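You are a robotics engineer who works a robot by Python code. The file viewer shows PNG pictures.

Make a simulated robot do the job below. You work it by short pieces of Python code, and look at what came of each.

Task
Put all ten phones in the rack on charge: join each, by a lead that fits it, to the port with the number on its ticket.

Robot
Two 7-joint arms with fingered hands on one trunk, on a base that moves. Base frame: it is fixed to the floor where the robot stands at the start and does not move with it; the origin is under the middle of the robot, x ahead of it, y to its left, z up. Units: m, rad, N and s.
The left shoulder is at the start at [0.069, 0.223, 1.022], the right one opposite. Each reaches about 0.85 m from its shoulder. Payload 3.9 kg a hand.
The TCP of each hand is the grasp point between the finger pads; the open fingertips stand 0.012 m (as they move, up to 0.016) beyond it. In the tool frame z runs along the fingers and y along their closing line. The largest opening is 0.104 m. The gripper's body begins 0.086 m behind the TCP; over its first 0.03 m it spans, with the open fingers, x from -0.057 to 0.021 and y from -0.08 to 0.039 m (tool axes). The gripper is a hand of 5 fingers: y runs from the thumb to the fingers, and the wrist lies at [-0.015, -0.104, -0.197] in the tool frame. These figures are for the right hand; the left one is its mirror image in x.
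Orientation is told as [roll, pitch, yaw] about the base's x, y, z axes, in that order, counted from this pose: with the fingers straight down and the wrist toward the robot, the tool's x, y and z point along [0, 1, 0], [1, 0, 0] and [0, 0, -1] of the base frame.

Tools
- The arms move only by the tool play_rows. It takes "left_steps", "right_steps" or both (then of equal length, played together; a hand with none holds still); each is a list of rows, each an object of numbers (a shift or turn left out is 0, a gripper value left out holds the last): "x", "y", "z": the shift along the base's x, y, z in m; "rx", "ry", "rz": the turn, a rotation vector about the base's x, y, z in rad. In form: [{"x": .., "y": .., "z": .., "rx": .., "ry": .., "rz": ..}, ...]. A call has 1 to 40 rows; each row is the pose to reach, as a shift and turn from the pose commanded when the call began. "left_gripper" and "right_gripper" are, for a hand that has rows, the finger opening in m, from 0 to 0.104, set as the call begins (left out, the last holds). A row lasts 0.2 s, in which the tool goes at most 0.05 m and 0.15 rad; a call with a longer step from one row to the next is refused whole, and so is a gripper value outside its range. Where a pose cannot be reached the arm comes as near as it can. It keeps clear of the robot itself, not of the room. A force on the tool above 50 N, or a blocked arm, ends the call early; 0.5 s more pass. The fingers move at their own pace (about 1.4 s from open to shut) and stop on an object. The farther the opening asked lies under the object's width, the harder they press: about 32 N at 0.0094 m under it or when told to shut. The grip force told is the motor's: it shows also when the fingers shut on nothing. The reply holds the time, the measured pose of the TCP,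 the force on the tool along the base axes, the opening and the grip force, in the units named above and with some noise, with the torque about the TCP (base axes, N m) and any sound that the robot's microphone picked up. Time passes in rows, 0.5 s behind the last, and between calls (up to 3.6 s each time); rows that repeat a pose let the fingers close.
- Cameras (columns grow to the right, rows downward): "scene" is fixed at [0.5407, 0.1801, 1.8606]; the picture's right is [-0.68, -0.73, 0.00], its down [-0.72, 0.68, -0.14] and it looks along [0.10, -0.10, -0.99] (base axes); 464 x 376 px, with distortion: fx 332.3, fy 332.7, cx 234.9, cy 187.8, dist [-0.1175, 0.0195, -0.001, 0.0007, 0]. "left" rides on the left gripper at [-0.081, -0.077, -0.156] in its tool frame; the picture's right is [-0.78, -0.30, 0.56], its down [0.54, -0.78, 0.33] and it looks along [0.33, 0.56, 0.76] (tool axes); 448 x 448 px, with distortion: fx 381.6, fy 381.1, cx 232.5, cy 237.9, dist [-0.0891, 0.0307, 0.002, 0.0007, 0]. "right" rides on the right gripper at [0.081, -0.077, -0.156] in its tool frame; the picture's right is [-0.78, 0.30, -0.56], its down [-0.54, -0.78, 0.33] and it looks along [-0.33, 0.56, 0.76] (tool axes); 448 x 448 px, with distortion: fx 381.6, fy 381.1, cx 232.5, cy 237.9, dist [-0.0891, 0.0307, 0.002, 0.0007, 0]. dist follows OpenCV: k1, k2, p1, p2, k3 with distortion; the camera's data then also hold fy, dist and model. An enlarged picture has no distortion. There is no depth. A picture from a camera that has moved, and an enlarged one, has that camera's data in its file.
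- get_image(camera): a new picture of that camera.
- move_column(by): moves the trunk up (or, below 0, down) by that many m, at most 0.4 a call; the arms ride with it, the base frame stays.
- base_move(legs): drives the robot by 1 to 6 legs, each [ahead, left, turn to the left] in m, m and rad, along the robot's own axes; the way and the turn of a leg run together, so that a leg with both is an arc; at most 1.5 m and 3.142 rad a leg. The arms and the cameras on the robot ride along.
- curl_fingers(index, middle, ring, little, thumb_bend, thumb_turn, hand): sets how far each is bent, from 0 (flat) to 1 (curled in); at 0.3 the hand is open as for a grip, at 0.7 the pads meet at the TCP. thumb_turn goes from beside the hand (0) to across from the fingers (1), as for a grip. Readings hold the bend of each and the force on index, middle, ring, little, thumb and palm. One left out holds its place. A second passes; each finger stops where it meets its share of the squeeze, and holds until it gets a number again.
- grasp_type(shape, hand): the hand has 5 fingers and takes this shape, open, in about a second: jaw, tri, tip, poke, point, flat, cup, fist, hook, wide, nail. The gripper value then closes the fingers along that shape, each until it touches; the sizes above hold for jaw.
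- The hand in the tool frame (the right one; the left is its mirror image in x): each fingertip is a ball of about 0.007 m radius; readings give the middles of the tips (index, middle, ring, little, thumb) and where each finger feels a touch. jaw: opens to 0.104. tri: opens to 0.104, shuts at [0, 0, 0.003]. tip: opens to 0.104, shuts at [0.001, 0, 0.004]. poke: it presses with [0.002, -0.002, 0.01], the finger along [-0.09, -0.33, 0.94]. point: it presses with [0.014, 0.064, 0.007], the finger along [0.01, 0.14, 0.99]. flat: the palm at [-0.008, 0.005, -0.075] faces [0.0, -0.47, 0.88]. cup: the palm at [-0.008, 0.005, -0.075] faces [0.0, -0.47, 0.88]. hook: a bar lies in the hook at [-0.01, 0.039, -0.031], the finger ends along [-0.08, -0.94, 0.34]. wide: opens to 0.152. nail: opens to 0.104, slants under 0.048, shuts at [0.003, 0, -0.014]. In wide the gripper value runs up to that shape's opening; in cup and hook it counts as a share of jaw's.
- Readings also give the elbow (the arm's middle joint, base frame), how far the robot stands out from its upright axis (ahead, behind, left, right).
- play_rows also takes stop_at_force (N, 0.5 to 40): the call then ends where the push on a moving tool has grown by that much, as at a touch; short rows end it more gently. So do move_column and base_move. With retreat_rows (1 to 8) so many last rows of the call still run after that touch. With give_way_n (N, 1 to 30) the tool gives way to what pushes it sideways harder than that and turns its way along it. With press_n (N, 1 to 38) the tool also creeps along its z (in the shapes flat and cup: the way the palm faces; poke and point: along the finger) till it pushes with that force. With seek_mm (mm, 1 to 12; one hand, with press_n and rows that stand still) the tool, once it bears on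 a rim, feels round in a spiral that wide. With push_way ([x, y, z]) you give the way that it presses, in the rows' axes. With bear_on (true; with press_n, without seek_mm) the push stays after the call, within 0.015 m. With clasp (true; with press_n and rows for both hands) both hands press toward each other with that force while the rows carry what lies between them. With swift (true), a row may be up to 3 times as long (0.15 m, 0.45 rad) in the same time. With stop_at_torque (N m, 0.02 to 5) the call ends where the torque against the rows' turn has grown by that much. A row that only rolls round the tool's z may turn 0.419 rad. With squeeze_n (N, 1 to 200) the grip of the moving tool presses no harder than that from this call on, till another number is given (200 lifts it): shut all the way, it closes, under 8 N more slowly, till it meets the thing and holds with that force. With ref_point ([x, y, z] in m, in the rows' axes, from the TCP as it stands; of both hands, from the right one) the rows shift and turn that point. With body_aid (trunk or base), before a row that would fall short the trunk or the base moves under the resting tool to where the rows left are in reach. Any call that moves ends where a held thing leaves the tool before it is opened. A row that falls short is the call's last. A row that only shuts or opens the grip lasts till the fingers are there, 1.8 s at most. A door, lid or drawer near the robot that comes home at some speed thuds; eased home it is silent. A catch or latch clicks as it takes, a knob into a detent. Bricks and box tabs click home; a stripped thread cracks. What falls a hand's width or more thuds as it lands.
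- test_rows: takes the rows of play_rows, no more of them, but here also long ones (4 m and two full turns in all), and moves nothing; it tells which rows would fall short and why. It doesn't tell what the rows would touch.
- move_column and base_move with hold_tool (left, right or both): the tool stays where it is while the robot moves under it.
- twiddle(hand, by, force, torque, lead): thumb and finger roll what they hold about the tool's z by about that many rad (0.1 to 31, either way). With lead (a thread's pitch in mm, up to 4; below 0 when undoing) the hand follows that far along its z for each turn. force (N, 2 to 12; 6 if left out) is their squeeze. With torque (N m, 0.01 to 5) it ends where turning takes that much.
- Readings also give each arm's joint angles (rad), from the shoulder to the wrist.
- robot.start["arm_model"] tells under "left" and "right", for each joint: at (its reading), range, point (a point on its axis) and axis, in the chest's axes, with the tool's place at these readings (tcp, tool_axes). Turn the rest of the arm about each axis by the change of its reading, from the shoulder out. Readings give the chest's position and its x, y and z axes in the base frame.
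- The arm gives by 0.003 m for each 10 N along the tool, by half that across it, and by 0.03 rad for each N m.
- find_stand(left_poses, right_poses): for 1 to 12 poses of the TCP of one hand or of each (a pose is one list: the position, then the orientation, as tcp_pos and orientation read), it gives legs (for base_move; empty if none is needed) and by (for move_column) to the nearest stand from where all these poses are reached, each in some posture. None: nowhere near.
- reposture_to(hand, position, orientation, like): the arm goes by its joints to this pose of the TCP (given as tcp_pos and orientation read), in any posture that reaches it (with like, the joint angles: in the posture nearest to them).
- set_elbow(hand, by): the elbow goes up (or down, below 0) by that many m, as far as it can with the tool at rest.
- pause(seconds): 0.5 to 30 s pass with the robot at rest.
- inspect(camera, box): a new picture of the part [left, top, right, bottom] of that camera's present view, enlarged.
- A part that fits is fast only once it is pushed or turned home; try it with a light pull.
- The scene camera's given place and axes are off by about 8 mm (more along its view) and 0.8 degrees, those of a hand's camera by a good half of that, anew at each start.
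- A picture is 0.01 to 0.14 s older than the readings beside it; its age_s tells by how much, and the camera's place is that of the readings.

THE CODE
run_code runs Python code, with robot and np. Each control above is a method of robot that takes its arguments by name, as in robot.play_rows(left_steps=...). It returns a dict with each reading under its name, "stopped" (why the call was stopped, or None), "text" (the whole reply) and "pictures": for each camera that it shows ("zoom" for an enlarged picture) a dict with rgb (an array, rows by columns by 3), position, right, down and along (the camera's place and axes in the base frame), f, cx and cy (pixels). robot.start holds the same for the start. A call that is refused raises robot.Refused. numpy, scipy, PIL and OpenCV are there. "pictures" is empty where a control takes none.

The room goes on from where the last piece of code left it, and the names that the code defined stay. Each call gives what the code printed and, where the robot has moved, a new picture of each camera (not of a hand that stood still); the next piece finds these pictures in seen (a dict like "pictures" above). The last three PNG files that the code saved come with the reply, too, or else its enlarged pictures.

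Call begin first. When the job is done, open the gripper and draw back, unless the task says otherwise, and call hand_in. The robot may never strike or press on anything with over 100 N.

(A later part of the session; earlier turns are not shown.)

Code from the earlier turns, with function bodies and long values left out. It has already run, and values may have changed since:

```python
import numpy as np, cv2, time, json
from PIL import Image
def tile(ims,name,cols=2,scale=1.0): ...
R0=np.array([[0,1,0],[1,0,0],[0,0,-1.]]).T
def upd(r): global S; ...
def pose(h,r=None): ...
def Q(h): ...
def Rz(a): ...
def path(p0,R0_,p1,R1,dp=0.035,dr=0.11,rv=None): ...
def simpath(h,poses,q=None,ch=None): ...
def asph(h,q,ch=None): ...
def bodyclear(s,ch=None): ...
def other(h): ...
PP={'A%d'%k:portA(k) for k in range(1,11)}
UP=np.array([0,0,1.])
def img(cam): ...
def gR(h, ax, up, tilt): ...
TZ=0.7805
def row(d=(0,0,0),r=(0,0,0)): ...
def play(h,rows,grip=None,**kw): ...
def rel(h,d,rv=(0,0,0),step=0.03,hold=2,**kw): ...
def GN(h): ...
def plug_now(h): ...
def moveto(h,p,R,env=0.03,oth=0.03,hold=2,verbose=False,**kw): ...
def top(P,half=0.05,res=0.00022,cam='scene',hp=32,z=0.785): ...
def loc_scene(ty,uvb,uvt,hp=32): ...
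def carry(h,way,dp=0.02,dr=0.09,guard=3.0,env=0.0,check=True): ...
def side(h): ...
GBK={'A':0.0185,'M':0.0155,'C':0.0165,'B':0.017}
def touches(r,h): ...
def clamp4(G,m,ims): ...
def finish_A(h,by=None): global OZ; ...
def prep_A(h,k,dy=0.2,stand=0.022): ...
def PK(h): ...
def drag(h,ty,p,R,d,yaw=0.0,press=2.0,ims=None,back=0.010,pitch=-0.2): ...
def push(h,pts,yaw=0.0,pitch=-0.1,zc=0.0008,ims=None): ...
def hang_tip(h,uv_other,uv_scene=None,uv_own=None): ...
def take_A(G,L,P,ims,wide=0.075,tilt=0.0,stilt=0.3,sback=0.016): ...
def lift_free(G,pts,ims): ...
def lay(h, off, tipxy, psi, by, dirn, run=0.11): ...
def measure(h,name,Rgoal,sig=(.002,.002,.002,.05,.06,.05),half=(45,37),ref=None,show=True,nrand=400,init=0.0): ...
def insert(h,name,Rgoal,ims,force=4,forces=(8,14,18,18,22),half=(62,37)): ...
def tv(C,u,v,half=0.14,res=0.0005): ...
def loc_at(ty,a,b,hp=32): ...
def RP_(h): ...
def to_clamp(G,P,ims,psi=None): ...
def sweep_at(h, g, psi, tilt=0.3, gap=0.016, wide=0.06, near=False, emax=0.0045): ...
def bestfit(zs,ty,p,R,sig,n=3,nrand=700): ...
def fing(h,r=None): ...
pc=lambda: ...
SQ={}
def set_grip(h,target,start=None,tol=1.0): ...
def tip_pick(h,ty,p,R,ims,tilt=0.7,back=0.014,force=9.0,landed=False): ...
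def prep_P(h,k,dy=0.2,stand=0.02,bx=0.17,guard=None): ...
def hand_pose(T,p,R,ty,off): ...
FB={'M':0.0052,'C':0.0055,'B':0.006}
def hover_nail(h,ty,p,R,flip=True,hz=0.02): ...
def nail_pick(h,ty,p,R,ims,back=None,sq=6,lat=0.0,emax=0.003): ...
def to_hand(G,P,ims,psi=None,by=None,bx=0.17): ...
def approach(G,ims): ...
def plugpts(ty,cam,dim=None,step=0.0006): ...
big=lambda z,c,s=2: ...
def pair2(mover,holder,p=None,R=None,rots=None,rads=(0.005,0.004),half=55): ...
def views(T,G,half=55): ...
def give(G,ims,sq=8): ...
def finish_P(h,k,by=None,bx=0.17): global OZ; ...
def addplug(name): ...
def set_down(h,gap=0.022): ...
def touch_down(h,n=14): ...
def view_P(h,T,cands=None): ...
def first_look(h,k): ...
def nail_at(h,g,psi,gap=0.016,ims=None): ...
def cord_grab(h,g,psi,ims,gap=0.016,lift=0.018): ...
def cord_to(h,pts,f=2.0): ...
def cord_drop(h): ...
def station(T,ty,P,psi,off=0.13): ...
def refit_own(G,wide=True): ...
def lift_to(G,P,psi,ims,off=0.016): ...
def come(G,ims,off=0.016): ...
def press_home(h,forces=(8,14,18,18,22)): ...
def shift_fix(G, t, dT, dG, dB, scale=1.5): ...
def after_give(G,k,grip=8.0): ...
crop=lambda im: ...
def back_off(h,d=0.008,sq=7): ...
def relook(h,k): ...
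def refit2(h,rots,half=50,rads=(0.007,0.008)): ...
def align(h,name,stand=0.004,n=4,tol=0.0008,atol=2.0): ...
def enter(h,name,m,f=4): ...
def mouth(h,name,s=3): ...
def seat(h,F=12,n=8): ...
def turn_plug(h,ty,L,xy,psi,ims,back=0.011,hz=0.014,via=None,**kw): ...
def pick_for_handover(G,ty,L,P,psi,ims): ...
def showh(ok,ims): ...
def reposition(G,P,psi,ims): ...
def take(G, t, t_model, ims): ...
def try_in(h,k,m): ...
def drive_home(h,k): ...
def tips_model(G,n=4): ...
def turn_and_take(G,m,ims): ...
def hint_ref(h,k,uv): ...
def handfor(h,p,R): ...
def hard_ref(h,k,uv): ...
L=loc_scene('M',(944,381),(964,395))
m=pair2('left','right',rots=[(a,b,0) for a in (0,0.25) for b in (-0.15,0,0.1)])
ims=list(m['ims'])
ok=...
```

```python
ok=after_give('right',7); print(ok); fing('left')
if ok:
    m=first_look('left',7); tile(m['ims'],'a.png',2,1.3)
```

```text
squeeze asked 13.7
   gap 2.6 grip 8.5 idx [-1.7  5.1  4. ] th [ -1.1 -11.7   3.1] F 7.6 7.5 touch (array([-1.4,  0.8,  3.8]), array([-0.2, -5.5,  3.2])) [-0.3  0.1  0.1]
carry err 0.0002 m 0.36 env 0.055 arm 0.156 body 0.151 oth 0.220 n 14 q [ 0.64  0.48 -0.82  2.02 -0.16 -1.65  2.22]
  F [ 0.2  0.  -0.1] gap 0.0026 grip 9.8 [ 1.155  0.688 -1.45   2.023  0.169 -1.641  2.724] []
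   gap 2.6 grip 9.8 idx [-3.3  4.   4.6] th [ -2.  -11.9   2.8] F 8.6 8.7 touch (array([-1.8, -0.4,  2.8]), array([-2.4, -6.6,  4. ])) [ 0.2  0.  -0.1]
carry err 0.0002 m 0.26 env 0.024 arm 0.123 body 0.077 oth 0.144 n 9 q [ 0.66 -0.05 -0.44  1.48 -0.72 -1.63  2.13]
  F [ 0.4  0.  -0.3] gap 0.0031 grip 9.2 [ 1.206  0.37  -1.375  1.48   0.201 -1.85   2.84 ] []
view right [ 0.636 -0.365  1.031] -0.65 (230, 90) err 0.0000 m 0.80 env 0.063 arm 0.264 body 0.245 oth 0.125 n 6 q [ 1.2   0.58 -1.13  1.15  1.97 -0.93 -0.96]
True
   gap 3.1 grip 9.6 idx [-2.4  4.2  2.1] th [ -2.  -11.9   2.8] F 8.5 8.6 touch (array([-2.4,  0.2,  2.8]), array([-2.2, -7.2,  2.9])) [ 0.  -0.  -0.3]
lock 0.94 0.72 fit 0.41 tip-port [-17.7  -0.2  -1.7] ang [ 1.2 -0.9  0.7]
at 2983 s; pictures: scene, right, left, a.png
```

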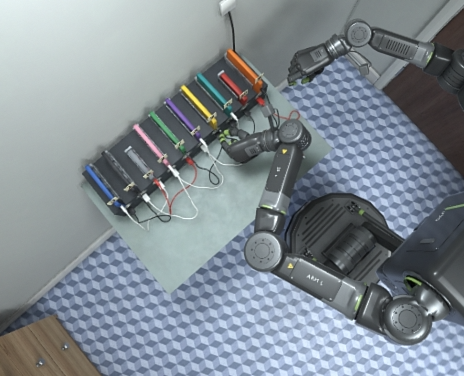

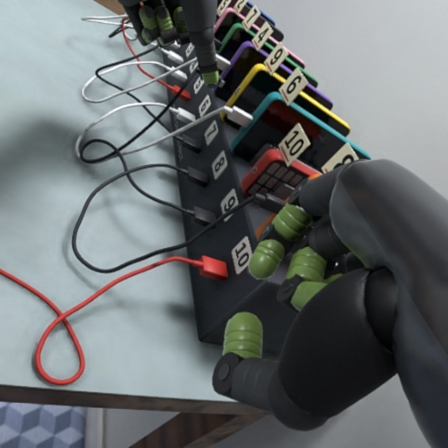

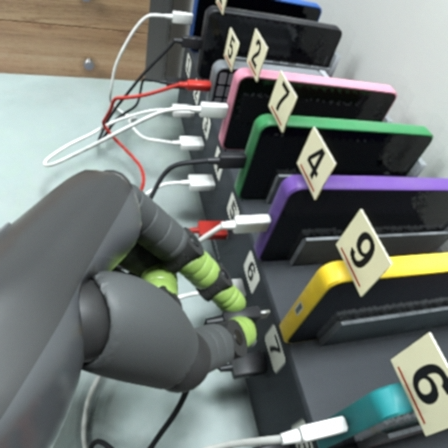

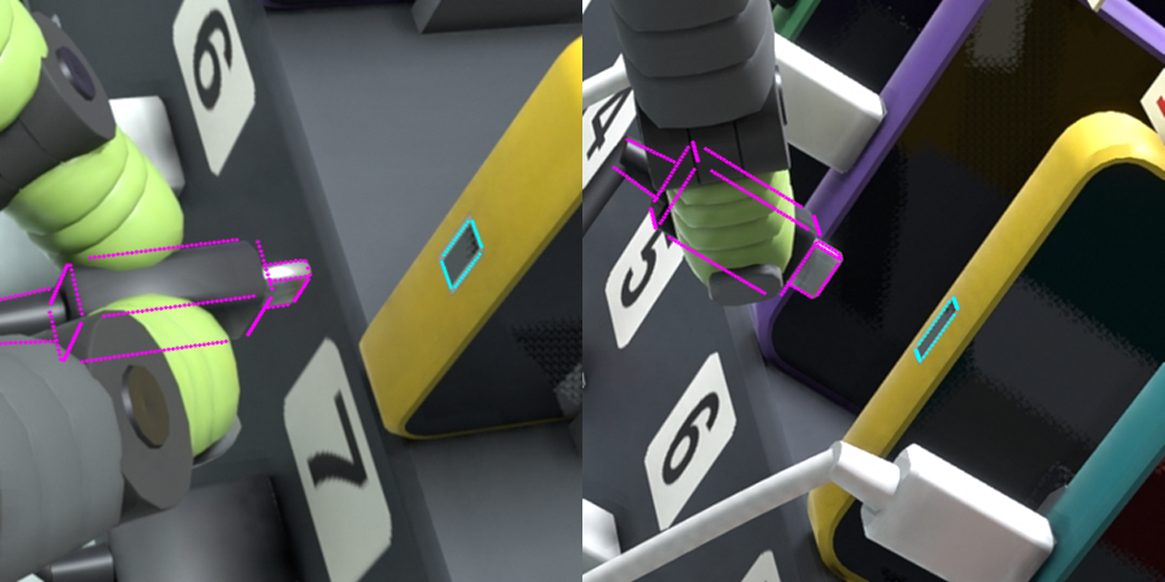

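```python
m2=try_in('left',7,m); print(Q('left').round(2))
```

```text
lock 0.91 0.99 fit 0.36 tip-port [-7.6  0.   0.9] ang [ 0.8 -0.3 -0.3]
lock 0.87 0.99 fit 0.36 tip-port [-4.8 -0.2 -0.5] ang [ 2.  -0.7 -0.2]
  advance stopped in row 8 (le [-0.9  0.7  0.6] []
  press 4 [ -24.8 -118.   917.7] [-3.3 -0.2  0.4] 13.6 []
lock 0.34 0.98 fit 0.28 tip-port [1.5 0.2 0.1] ang [ 2.6  1.4 -2.9]
   gap 1.2 grip 13.6 idx [-2.1  4.3  4. ] th [ -2.4 -12.    2.8] F 13.9 13.8 touch (array([-1.8, -0.2,  4.6]), array([-2. , -7.1,  3.2])) [-3.3 -0.2  0.4]
[ 1.22  0.35 -1.35  1.4   0.21 -1.78  2.8 ]
at 2990 s; pictures: scene, left, a.png
```

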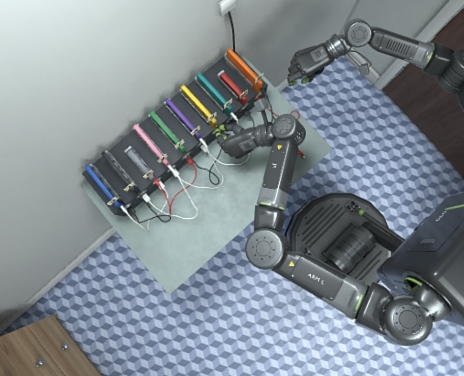

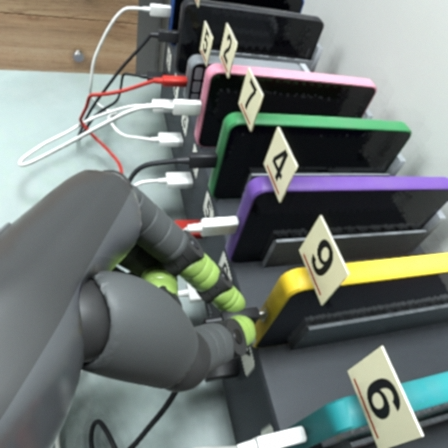

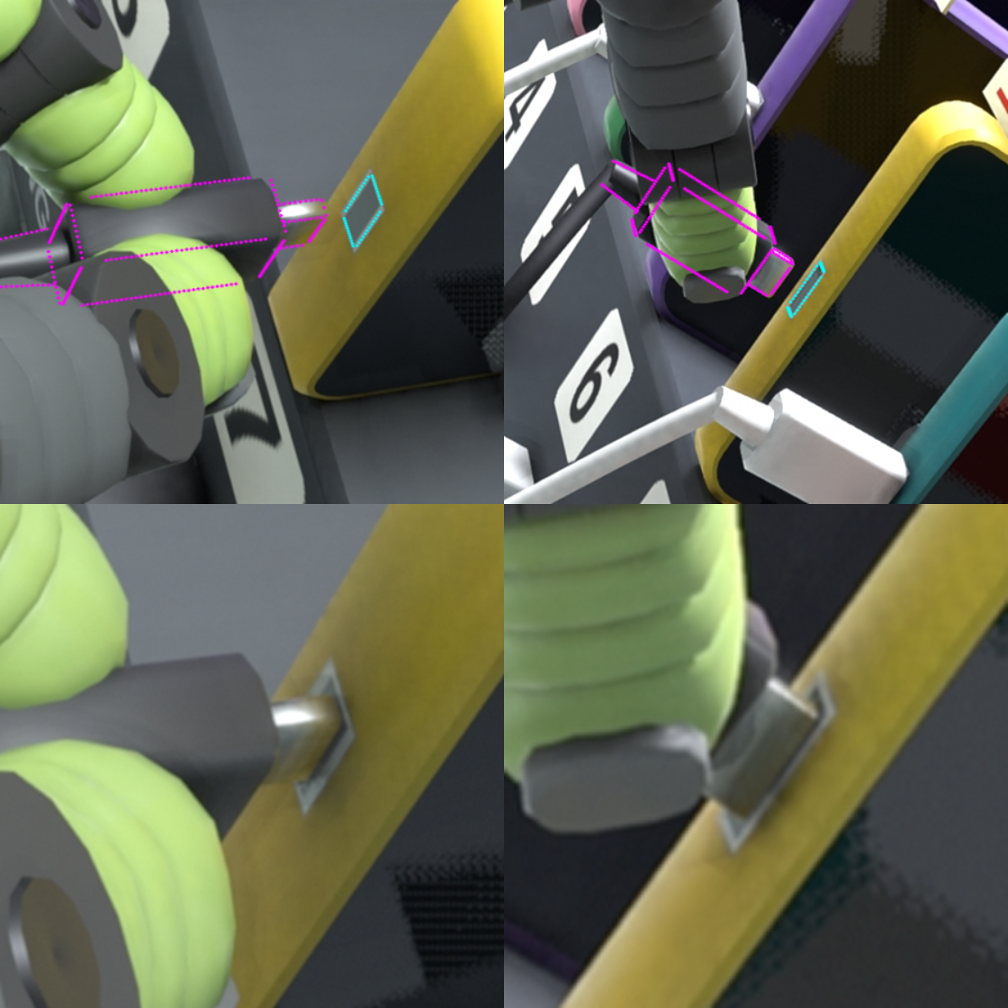

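```python
ok=drive_home('left',7); print(ok)
```

```text
gap 1.3 grip 17.1 idx [-2.1  4.3  4. ] th [ -1.4 -11.7   2.7] F 15.6 15.6 touch (array([-2.2,  0.3,  3.4]), array([-0.7, -6.5,  3.1])) [-4.2  0.1  0.7]
  press 7 [ -22.8 -118.5  917.8] [-5.3 -0.   0.8] 17.2 []
  press 10 [ -19.6 -117.2  916.5] [-7.3  0.5  1.3] 16.6 ['heard: snap']
  seat [ -18.7 -118.6  917.7] [-10.8   0.6   1. ] []
   gap 1.8 grip 16.9 idx [-2.1  4.3  4. ] th [ -0.3 -11.1   3.5] F 17.2 17.2 touch (array([-1.7,  0.5,  3.1]), array([ 0.4, -7.1,  3.6])) [-10.8   0.6   1. ]
True
at 2997 s; pictures: scene, left, a.png
```

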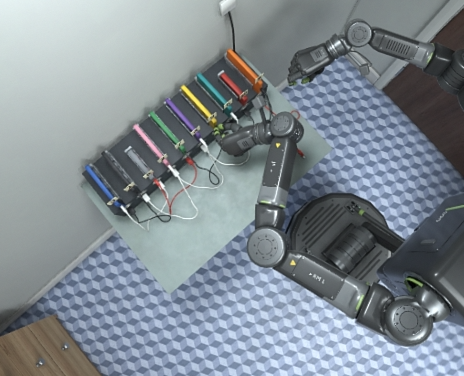

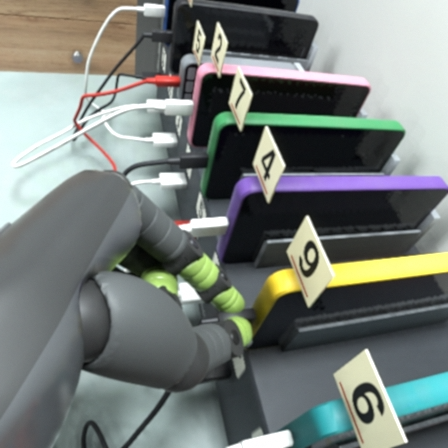

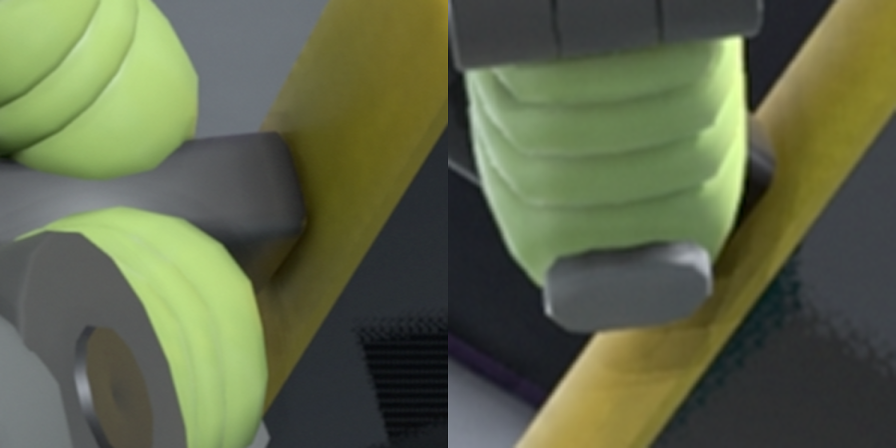

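```python
finish_P('left',7); addplug('P7')
```

```text
released at [-2.2 -0.  -1.2] []
parked True [ 1.43  1.79 -1.29  2.13  1.66 -0.99 -0.  ] [ 1.35  1.8  -1.23  2.1   1.7  -0.96 -0.05]
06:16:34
at 3013 s; pictures: scene, right, left, a.png, b.png
```

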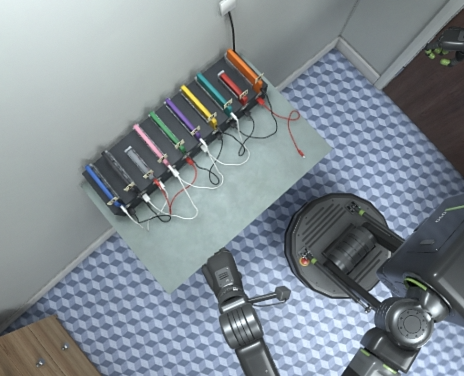

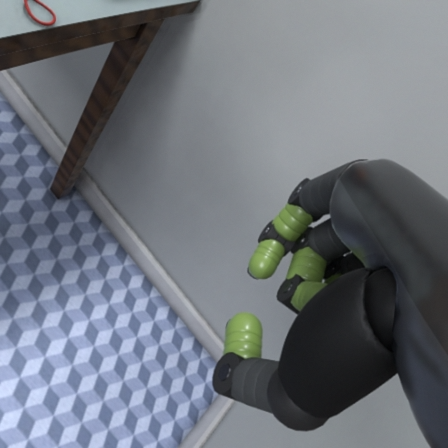

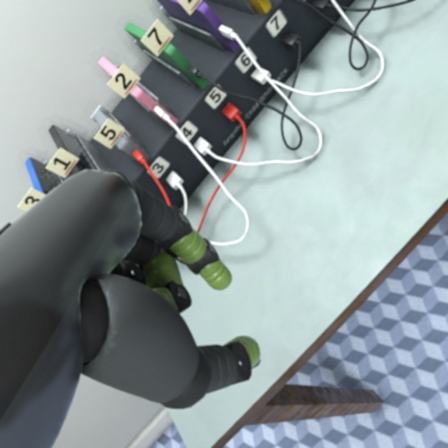

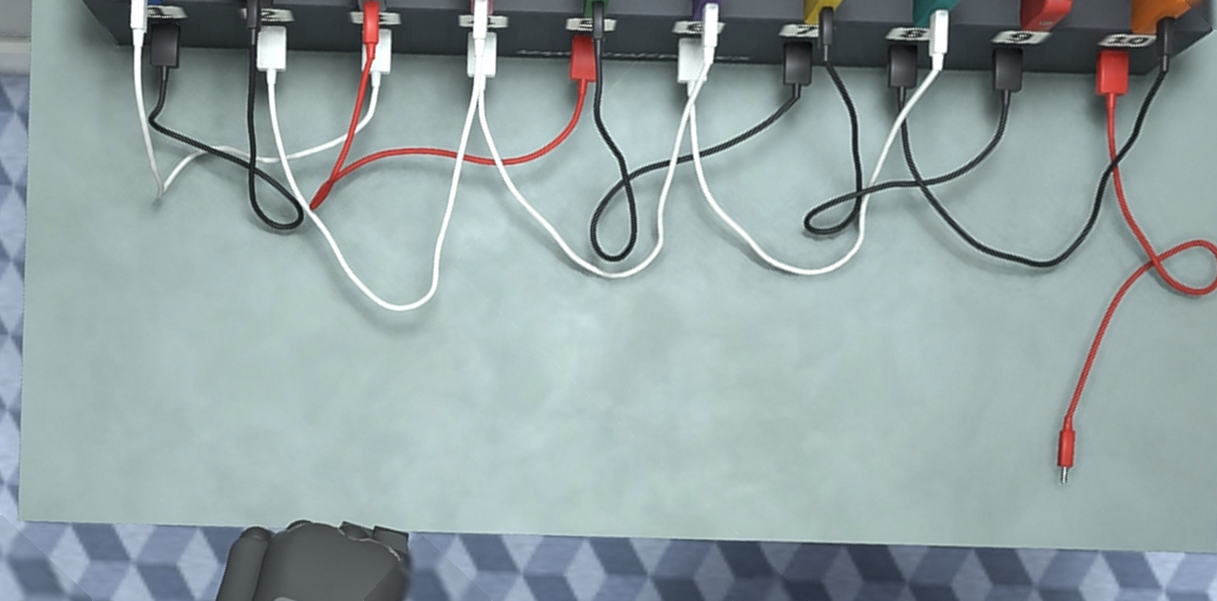

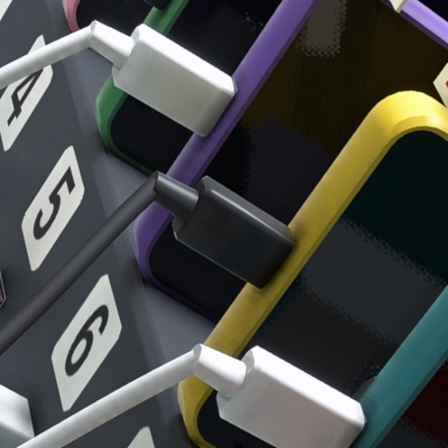

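```python
L=loc_scene('Q',(1067,447),(1065,481)); C=np.array([0.60,-0.17,0.785]); tile([top(C,0.05,0.0002,hp=32),L[2]],'a.png',2,1); print(GBK)
```

```text
Q [ 0.5797 -0.1682  0.7845] psi 174 fit 0.69
{'A': 0.0185, 'M': 0.0155, 'C': 0.0165, 'B': 0.017, 'Mv': 0.0155, 'Cv': 0.0165}
at 3013 s; pictures: a.png
```

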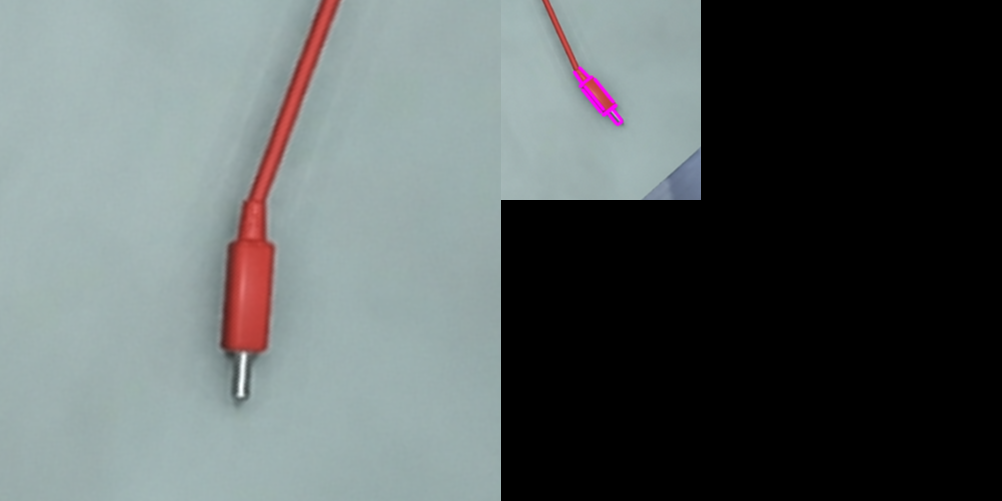

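```python
p,R=L[0],L[1]
for psi in (174,190,205):
    Rg=gR('right',-Rz(np.radians(psi))[:,0],UP,0); g=p-FB['Q']*R[:,0]; g[2]=TZ+0.0095; pg=g-Rg@GN('right')
    for dy in (0,-0.07):
        d=np.array([0,dy,0]); Rm=gR('right',[0,1.,0],UP,0)
        ps=path(*pose('right'),np.array([0.55,-0.3,0.95]),Rm)+path(np.array([0.55,-0.3,0.95]),Rm,pg-d+[0,0,0.06],Rg)+path(pg-d+[0,0,0.06],Rg,pg-d,Rg)
        qs,w,mm=simpath('right',ps,None); print(psi,dy,round(w,4),round(mm,2),qs[-1].round(2),round(bodyclear(asph('right',qs[-1])),3))
```

```text
174 0 0.0045 0.05 [ 1.56 -0.25 -2.22  1.08  1.73 -1.63  2.95] 0.162
174 -0.07 0.0281 0.05 [ 1.26 -0.35 -1.73  0.72  1.17 -1.93  2.83] 0.134
190 0 0.0002 0.11 [ 1.47 -0.14 -2.02  1.23  1.37 -1.73  2.84] 0.169
190 -0.07 0.0002 0.06 [ 1.34 -0.34 -1.88  0.92  1.22 -1.84  2.72] 0.142
205 0 0.0002 0.11 [ 1.46 -0.08 -2.    1.37  1.2  -1.71  2.69] 0.174
205 -0.07 0.0002 0.11 [ 1.37 -0.28 -1.91  1.1   1.13 -1.78  2.6 ] 0.151
at 3013 s; pictures: none, as the robot has not moved
```

```python
ims=[]; GBK['Q']=0.017
out=turn_plug('left','Q',L,[0.60,-0.165],np.radians(-128),ims,back=0.011,hz=0.010); print(out is not None)
ims.append(img('left')['rgb']); tile(ims,'a.png',3,1)
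```

```text
land: fit 0.57 corr [ 1.6 -0.9] dyaw 1.7 height 16.7
  touch at -2.2 mm True
  gap 0.0046 -> 0.0032 grip 5.9 [4.9, 0.0, 0.0, 0.0, 4.9, 0.0]
  in hand [-2.1  0.7 -0.1] [ 0.9  1.9 -2.9] fit 0.55
carry err 0.0000 m 0.72 env 0.010 arm 0.155 body 0.182 oth 0.385 n 13 q [ 0.96  0.52 -1.34  1.8   0.61 -1.06  0.69]
  F [-0.  -0.1 -0.6] gap 0.0039 grip 5.5 [ 1.04   0.531 -1.436  1.801  0.616 -1.021  0.768] []
   gap 3.9 grip 5.5 idx [ -3.8   7.2 -14.3] th [ -3.6 -12.  -15.3] F 5.4 5.6 touch (array([ -3.4,   1.3, -13.3]), array([ -3.6,  -6.6, -16. ])) [-0.  -0.1 -0.6]
stopped: stopped in row 9 (left hand): the force on the tool changed by as much as was asked; the commanded pose now lies on the row's line, as far along as the tool got
True
at 3040 s; pictures: scene, left, a.png
```

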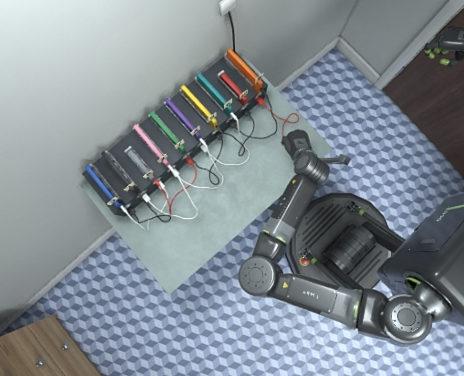

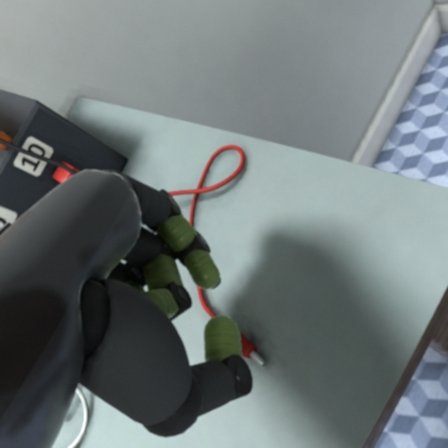

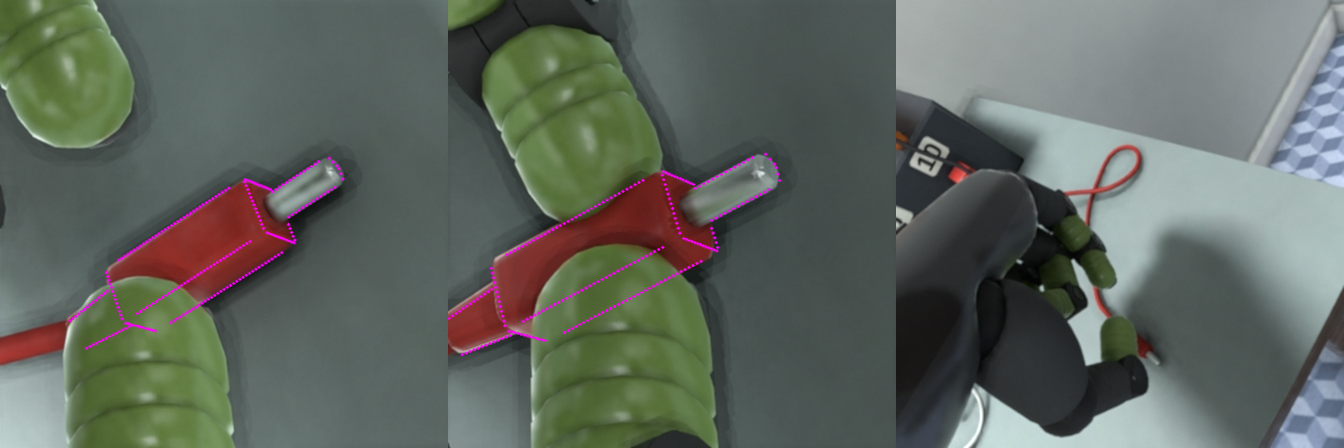

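```python
rel('left',[-0.02,0.17,0.06])
C=np.array([0.66,-0.17,0.785]); Image.fromarray(top(C,0.12,0.0003,hp=48)).save('a.png')
```

```text
at 3042 s; pictures: scene, left, a.png
```

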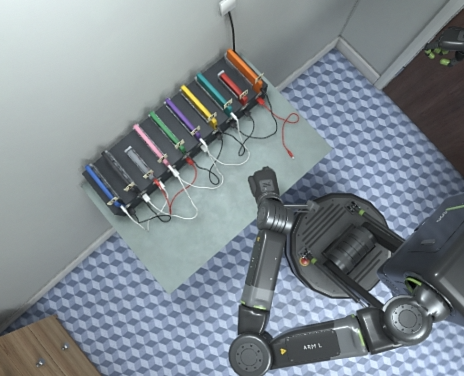

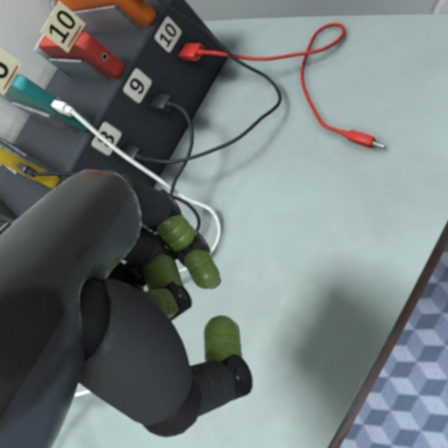

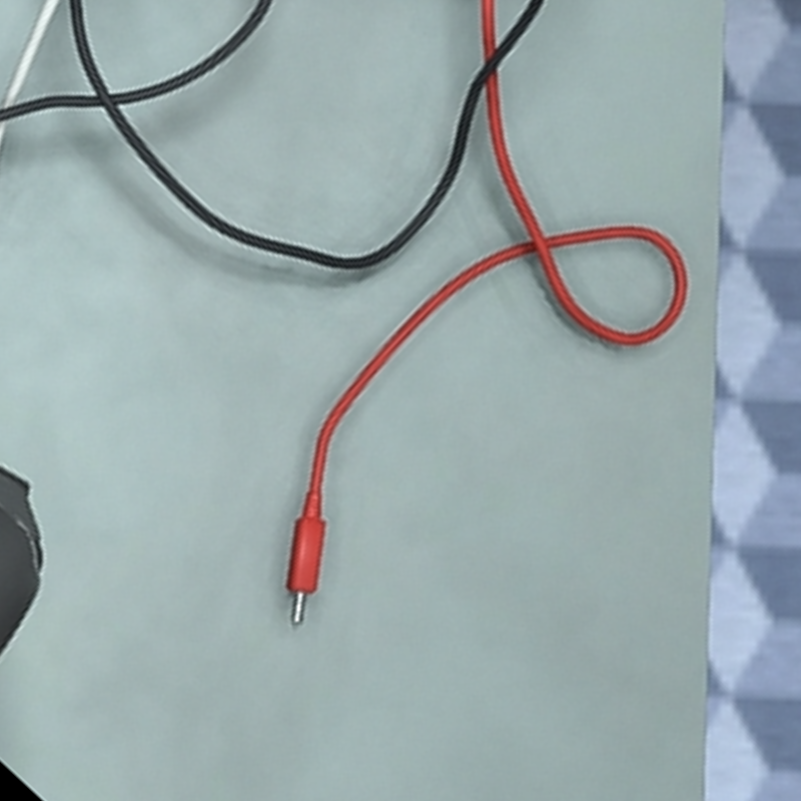

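```python
L=loc_at('Q',tv(C,307,553,0.12,0.0003),tv(C,297,622,0.12,0.0003))
ims=[]; G='left'; P=np.array([0.70,-0.18,0.88]); psi=0.5
ok=station('right','Q',P,psi,off=0.15); print(ok)
if ok:
    H_=hover_nail(G,'Q',L[0],L[1])
    if H_ is not None: tile([H_[2]],'a.png',1,1)
```

```text
Q [ 0.6022 -0.1396  0.7845] psi 170 fit 0.70
  T [ 1.08  1.   -1.38  1.53  2.22 -0.82  1.82]
True
  fit 0.44 [ 0.603  -0.1395  0.7845] psi 171 tips [-6.1 -3.9 26.7] [ 1.35  0.05 -1.76  1.34  1.1  -1.91  2.73]
at 3060 s; pictures: scene, right, left, a.png
```

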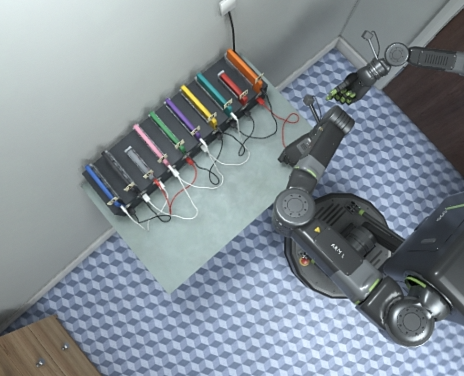

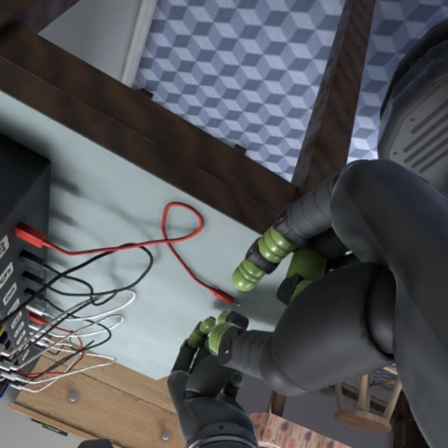

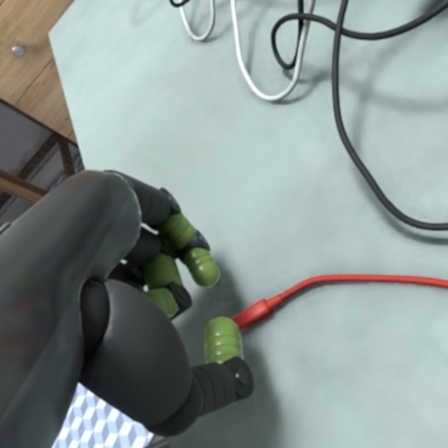

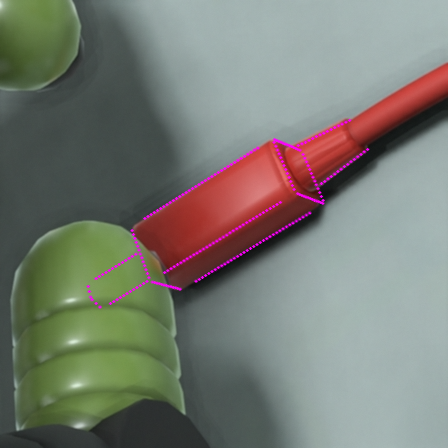

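```python
def lift_only(G,P,psi,ims):
    s=side(G); P=np.array(P,float)
    p0,Rp=plug_now(G); a0=np.arctan2(Rp[1,0],Rp[0,0])
    cd=lambda a: (np.arctan2(*(Rz(a-a0)@pose(G)[1][:,0]*-s)[[1,0]])*-s+0.9)%(2*np.pi)-0.9
    da=(cd(psi)-cd(a0))*-s; Rr=lambda a: Rz(a)@Rp; print('da',np.degrees(da))
    way=[(p0+[0,0,0.02],Rp),(np.r_[p0[:2]*0.8+0.2*P[:2],P[2]-0.035],Rr(da*0.4)),(np.r_[p0[:2]*0.4+0.6*P[:2],P[2]-0.01],Rr(da*0.8)),(P,Rr(da))]
    if carry(G,way,guard=None,dp=0.014,dr=0.1) is None: return False
    fing(G)
    if touches(S,G) is None: return False
    sc,im=refit_own(G); ims.append(im); return sc>0.22
ims=[]
ok=nail_pick(G,'Q',H_[0],H_[1],ims) and lift_only(G,P,psi,ims); print(ok); tile(ims,'a.png',3,0.9)
```

```text
fit 0.44 tips in plug frame [-6.2 -3.9 26.7] dyaw 1.0
  touch -1.9 True
  fit 0.74 tips in plug frame [-7.8  0.8  1.9] dyaw 1.7
  touch -2.4 True
  fit 0.73 tips in plug frame [-5.5  0.5  2. ] dyaw 1.6
   gap 5.5 grip 5.8 idx [ -3.7   7.8 -14.2] th [ -1.6 -11.4 -15.8] F 7.5 4.6 touch (array([ -4.4,   6.1, -10.5]), array([ -1.2,  -5.5, -14.1])) [-0.5  0.8  3.3]
   gap 5.4 grip 5.8 idx [ -3.7   7.8 -14.2] th [ -1.6 -11.4 -15.8] F 4.1 4.1 touch (array([ -1.9,   2.5, -11.9]), array([ -1.3,  -4.3, -14.7])) [0.3 0.1 0. ]
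  in hand [ 0.9 -0.8  1.3] [ 1.3 -4.  -2.3] fit 0.55
da -140.86904191812624
carry err 0.0002 m 0.21 env 0.016 arm 0.176 body 0.183 oth 0.094 n 27 q [ 1.45  0.4  -1.62  1.37  1.51 -0.79 -0.1 ]
  F [-0.   0.2  0.1] gap 0.0043 grip 6.1 [ 1.635  0.351 -1.92   1.365  1.737 -0.597 -0.11 ] []
   gap 4.3 grip 6.1 idx [ -5.1   6.7 -13.7] th [ -3.9 -11.7 -14.5] F 4.7 4.8 touch (array([ -3.4,   1.7, -13.9]), array([ -3.1,  -5.6, -14.4])) [-0.   0.2  0.1]
  own fit 0.47 [-1.7 -5.4 32.1] [np.float64(0.45), np.float64(0.47), np.float64(0.3), np.float64(0.26), np.float64(0.17)]
True
at 3076 s; pictures: scene, left, a.png
```

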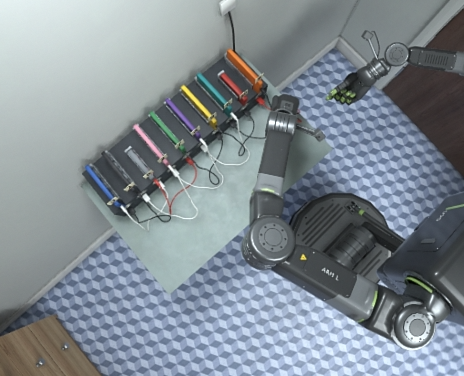

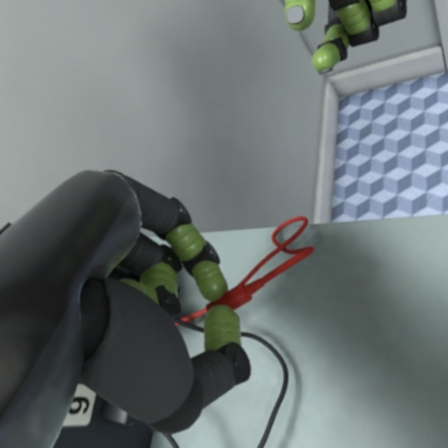

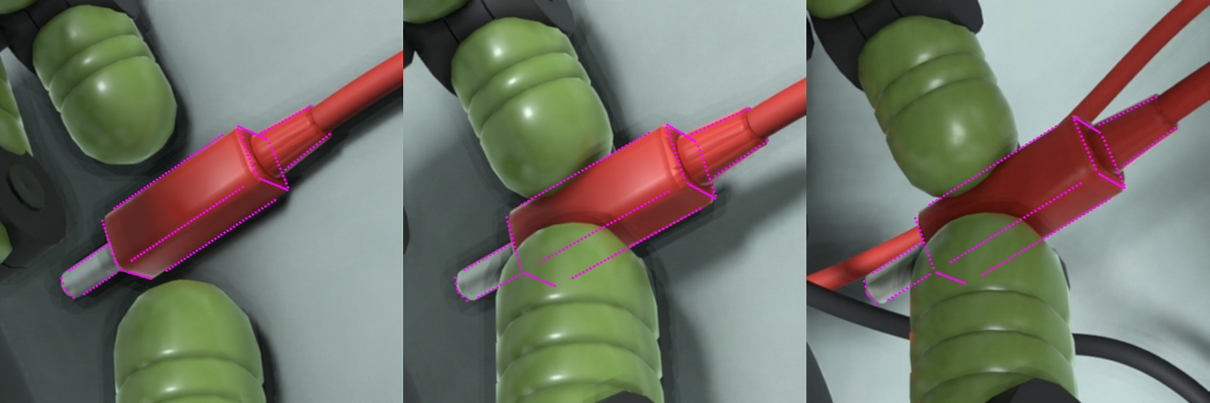

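```python
ims=[]; ok=come('left',ims); print(ok)
if ok: tile(ims[-2:],'a.png',2,1.5)
```

```text
come err 0.0000 m 0.65 env 0.038 arm 0.228 body 0.249 oth 0.013 n 7 q [ 1.03  0.68 -1.28  1.43  1.99 -0.74  1.95]
   gap 4.0 grip 6.0 idx [ -4.    8.2 -13.4] th [ -3.2 -10.4 -16.4] F 4.8 4.9 touch (array([ -3.8,   2.5, -13.1]), array([ -2.4,  -5.1, -14.1])) [ 0.1  0.1 -0. ]
  tips in plug frame [-26.9 -13.1   0.6]
True
at 3078 s; pictures: scene, right, a.png
```

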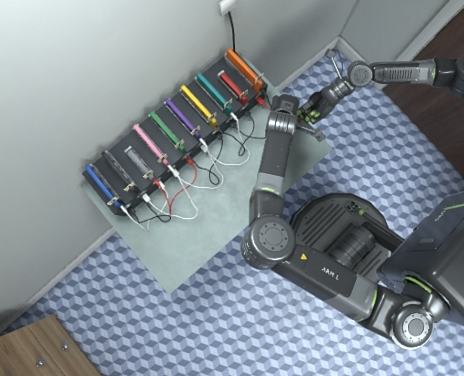

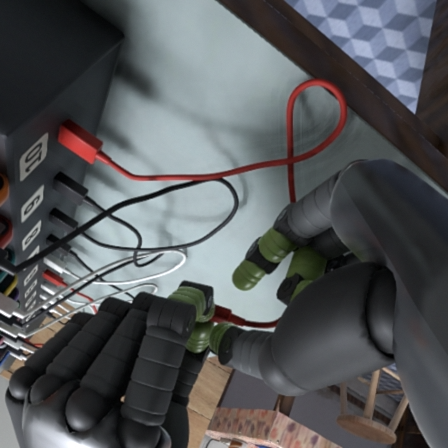

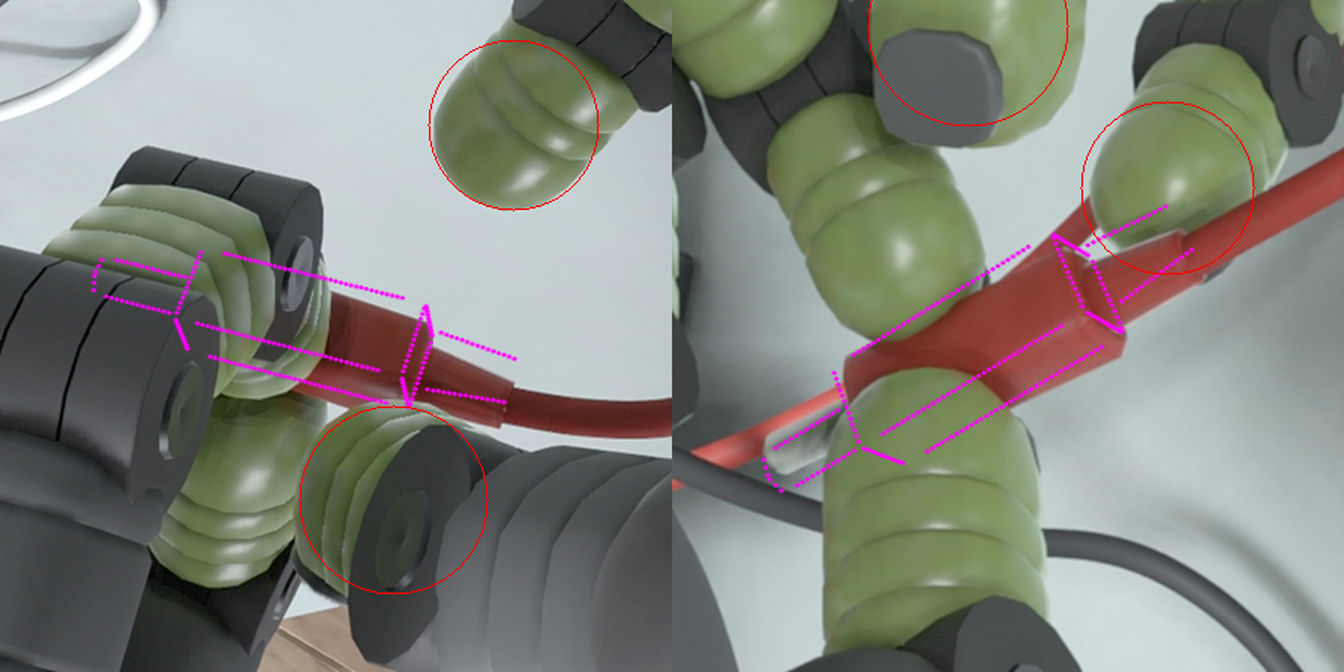

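```python
m=pair2('right','left',rots=[(0,b,c) for b in (0,0.1) for c in (0,0.1)]); zs,im=views('right','left'); tile(m['ims']+im,'a.png',2,1.1); print(tips_model('left'))
```

```text
fit 0.45 views differ [-0.4  0.8  0.8] rpy [-3.1 -5.5 26.3] right tips in plug frame [-25.3 -15.6  -0.7]
  tips in plug frame [-25.3 -15.8  -1.6]
[-25.3076 -15.1202   0.3382]
at 3078 s; pictures: a.png
```

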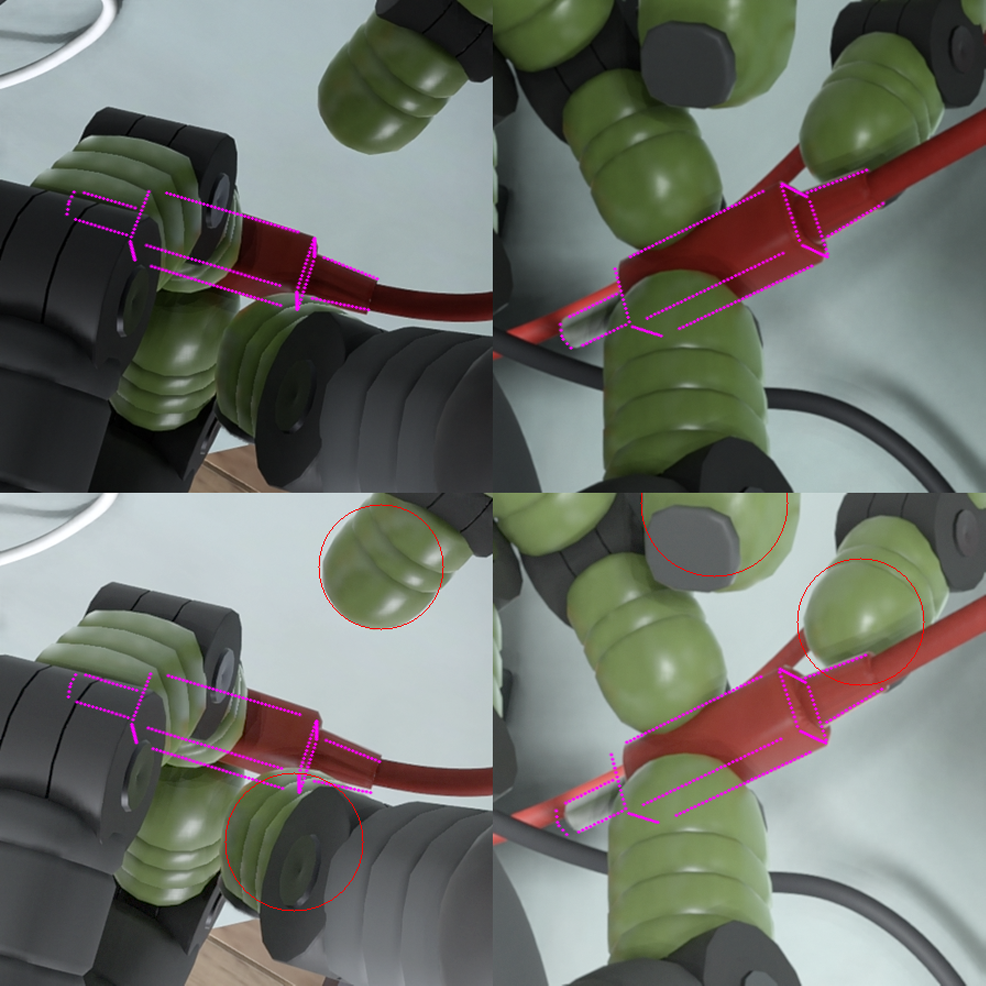

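```python
ims=[]; ok=turn_and_take('left',m,ims); print(ok); tile(ims,'a.png',2,1.1)
```

```text
bias [ 0.  -0.5 -1. ]
  F [ 0.1 -0.4 -0.5]
  off [-0.9 -0.3 -1.4]
  F [ 0.1 -0.4 -0.1]
  tips in plug frame [-16.5  -0.5  -1.1]
   gap 2.6 grip 6.1 idx [0.9 9.1 3.9] th [ 0.7 -8.7  2.8] F 6.4 7.5 touch (array([0.9, 4.7, 4.1]), array([ 0.4, -4.5,  5. ])) [-0.3 -0.8  0.8]
   gap 3.5 grip 5.8 idx [ -4.5   6.9 -13.9] th [ -3.7 -12.5 -15.4] F 4.1 5.6 touch (array([ -3.1,   2.4, -13.2]), array([ -5. ,  -6.2, -14.1])) [ 0.3  0.8 -0.6]
   gap 2.3 grip 6.1 idx [0.9 9.1 3.9] th [ 0.7 -8.7  2.8] F 7.1 7.0 touch (array([0.8, 4.8, 4.8]), array([ 0. , -2.9,  4. ])) [-0.1 -0.2  0.4]
   gap 2.2 grip 6.7 idx [0.9 9.1 3.9] th [ 0.7 -8.7  2.8] F 7.6 7.5 touch (array([0.7, 5.5, 4. ]), array([-0.2, -3.4,  4.5])) [ 0.3 -0.1  0.4]
  in hand [ 0.3  0.9 -0.1] [-0.5 -0.4  4.7] fit 0.50 differ [ 0.8 -1.3  0.2]
True
at 3088 s; pictures: scene, right, left, a.png
```

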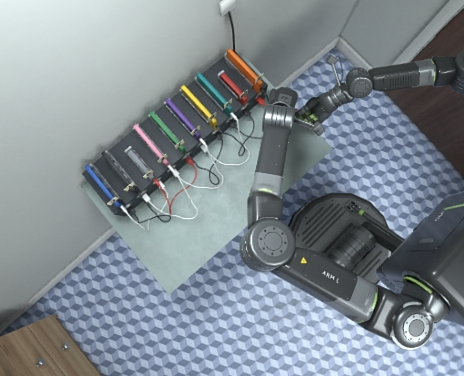

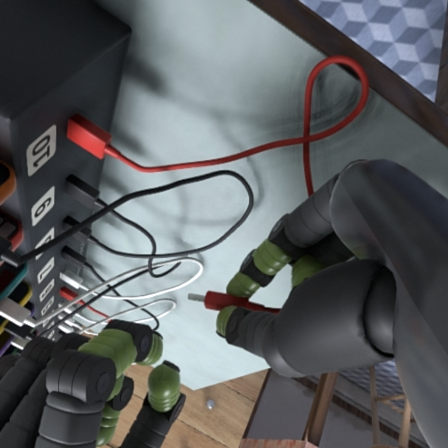

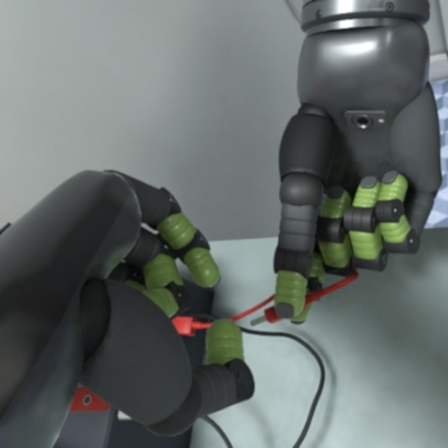

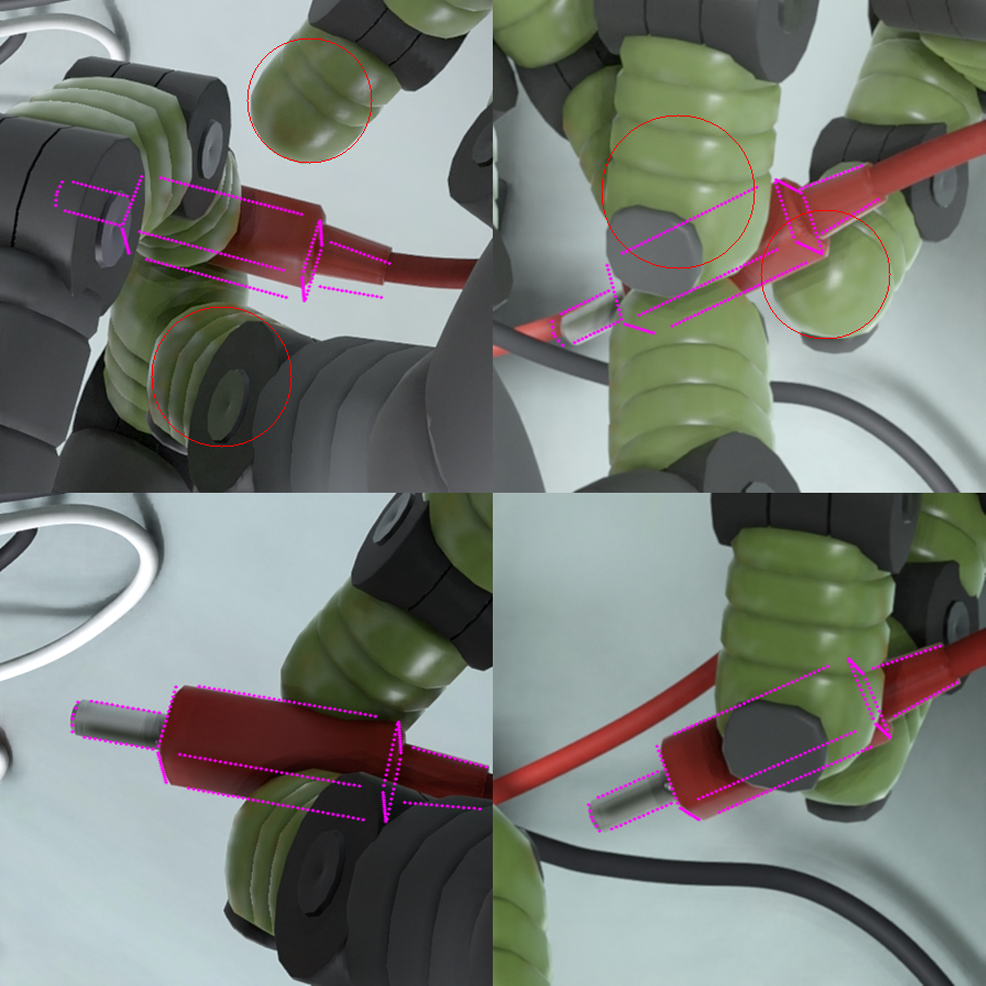

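```python
def after_give2(G,k,grip=8.0,**kw):
    T=other(G); s=side(G)
    if S[T+'_grip_force']<0.7*SQ[T] and S[T+'_grip_force']<6 and not set_grip(T,grip,start=12): return False
    rel(G,[-0.02,0.05*s,0.04])
    p=plug_now(T)[0]; y=PP['P%d'%k][1]
    if moveto(G,[0.62,s*max(s*p[1],s*y)+s*0.30,1.0],Rz(-s*1.2)@R0) is None: return False
    p,R=plug_now(T)
    if carry(T,[(np.r_[min(p[0],0.71),p[1]*0.6+0.4*y,0.915],Rz(0.5*s))],guard=None) is None: return False
    fing(T); return prep_P(T,k,**kw)
r=play('right',[row()]*4,grip=0.0,squeeze_n=9); SQ['right']=9; fing('right')
ok=after_give2('left',9,dy=0.27,bx=0.12); print(ok); fing('right')
if ok:
    m=first_look('right',9); tile(m['ims'],'a.png',2,1.3)
```

```text
gap 1.7 grip 8.5 idx [0.9 9.1 3.9] th [ 0.7 -8.7  2.8] F 9.3 9.4 touch (array([0.8, 5.3, 3.9]), array([ 0.3, -3.5,  4.5])) [ 0.4  0.2 -0.1]
carry err 0.0001 m 0.08 env 0.047 arm 0.197 body 0.150 oth 0.217 n 17 q [ 1.19  0.14 -1.43  1.68  0.25 -1.92  2.65]
  F [ 0.2 -0.3  0.1] gap 0.0016 grip 8.9 [ 1.375  0.154 -1.625  1.695  0.475 -1.864  2.843] []
   gap 1.6 grip 8.9 idx [0.9 9.1 3.9] th [ 0.3 -7.2  3.2] F 9.3 9.3 touch (array([0.9, 5.7, 4.2]), array([ 0. , -3.4,  4.5])) [ 0.2 -0.3  0.1]
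base [0.1223, 0.155, 0.004]
carry err 0.0002 m 0.18 env 0.022 arm 0.174 body 0.213 oth 0.402 n 9 q [ 1.05  0.43 -1.    1.37  0.08 -1.79  2.48]
  F [0.3 0.1 0.2] gap 0.0016 grip 9.7 [ 1.393  0.531 -1.578  1.384  0.534 -1.689  2.817] []
view left [0.655 0.255 1.019] 0.75 (375, 300) err 0.0000 m 0.52 env 0.055 arm 0.117 body 0.180 oth 0.104 n 13 q [ 1.15  0.12 -0.68  0.7   2.21 -1.04 -1.65]
True
   gap 1.6 grip 8.9 idx [0.9 9.1 3.9] th [ 0.3 -7.2  3.2] F 9.2 9.2 touch (array([1.1, 4.7, 4. ]), array([ 0.2, -2.4,  3.4])) [ 0.1 -0.2 -0.1]
lock 0.80 0.64 fit 0.40 tip-port [-19.4  -2.8  -0.6] ang [ 1.3 -2.9  0.5]
at 3111 s; pictures: scene, right, left, a.png
```

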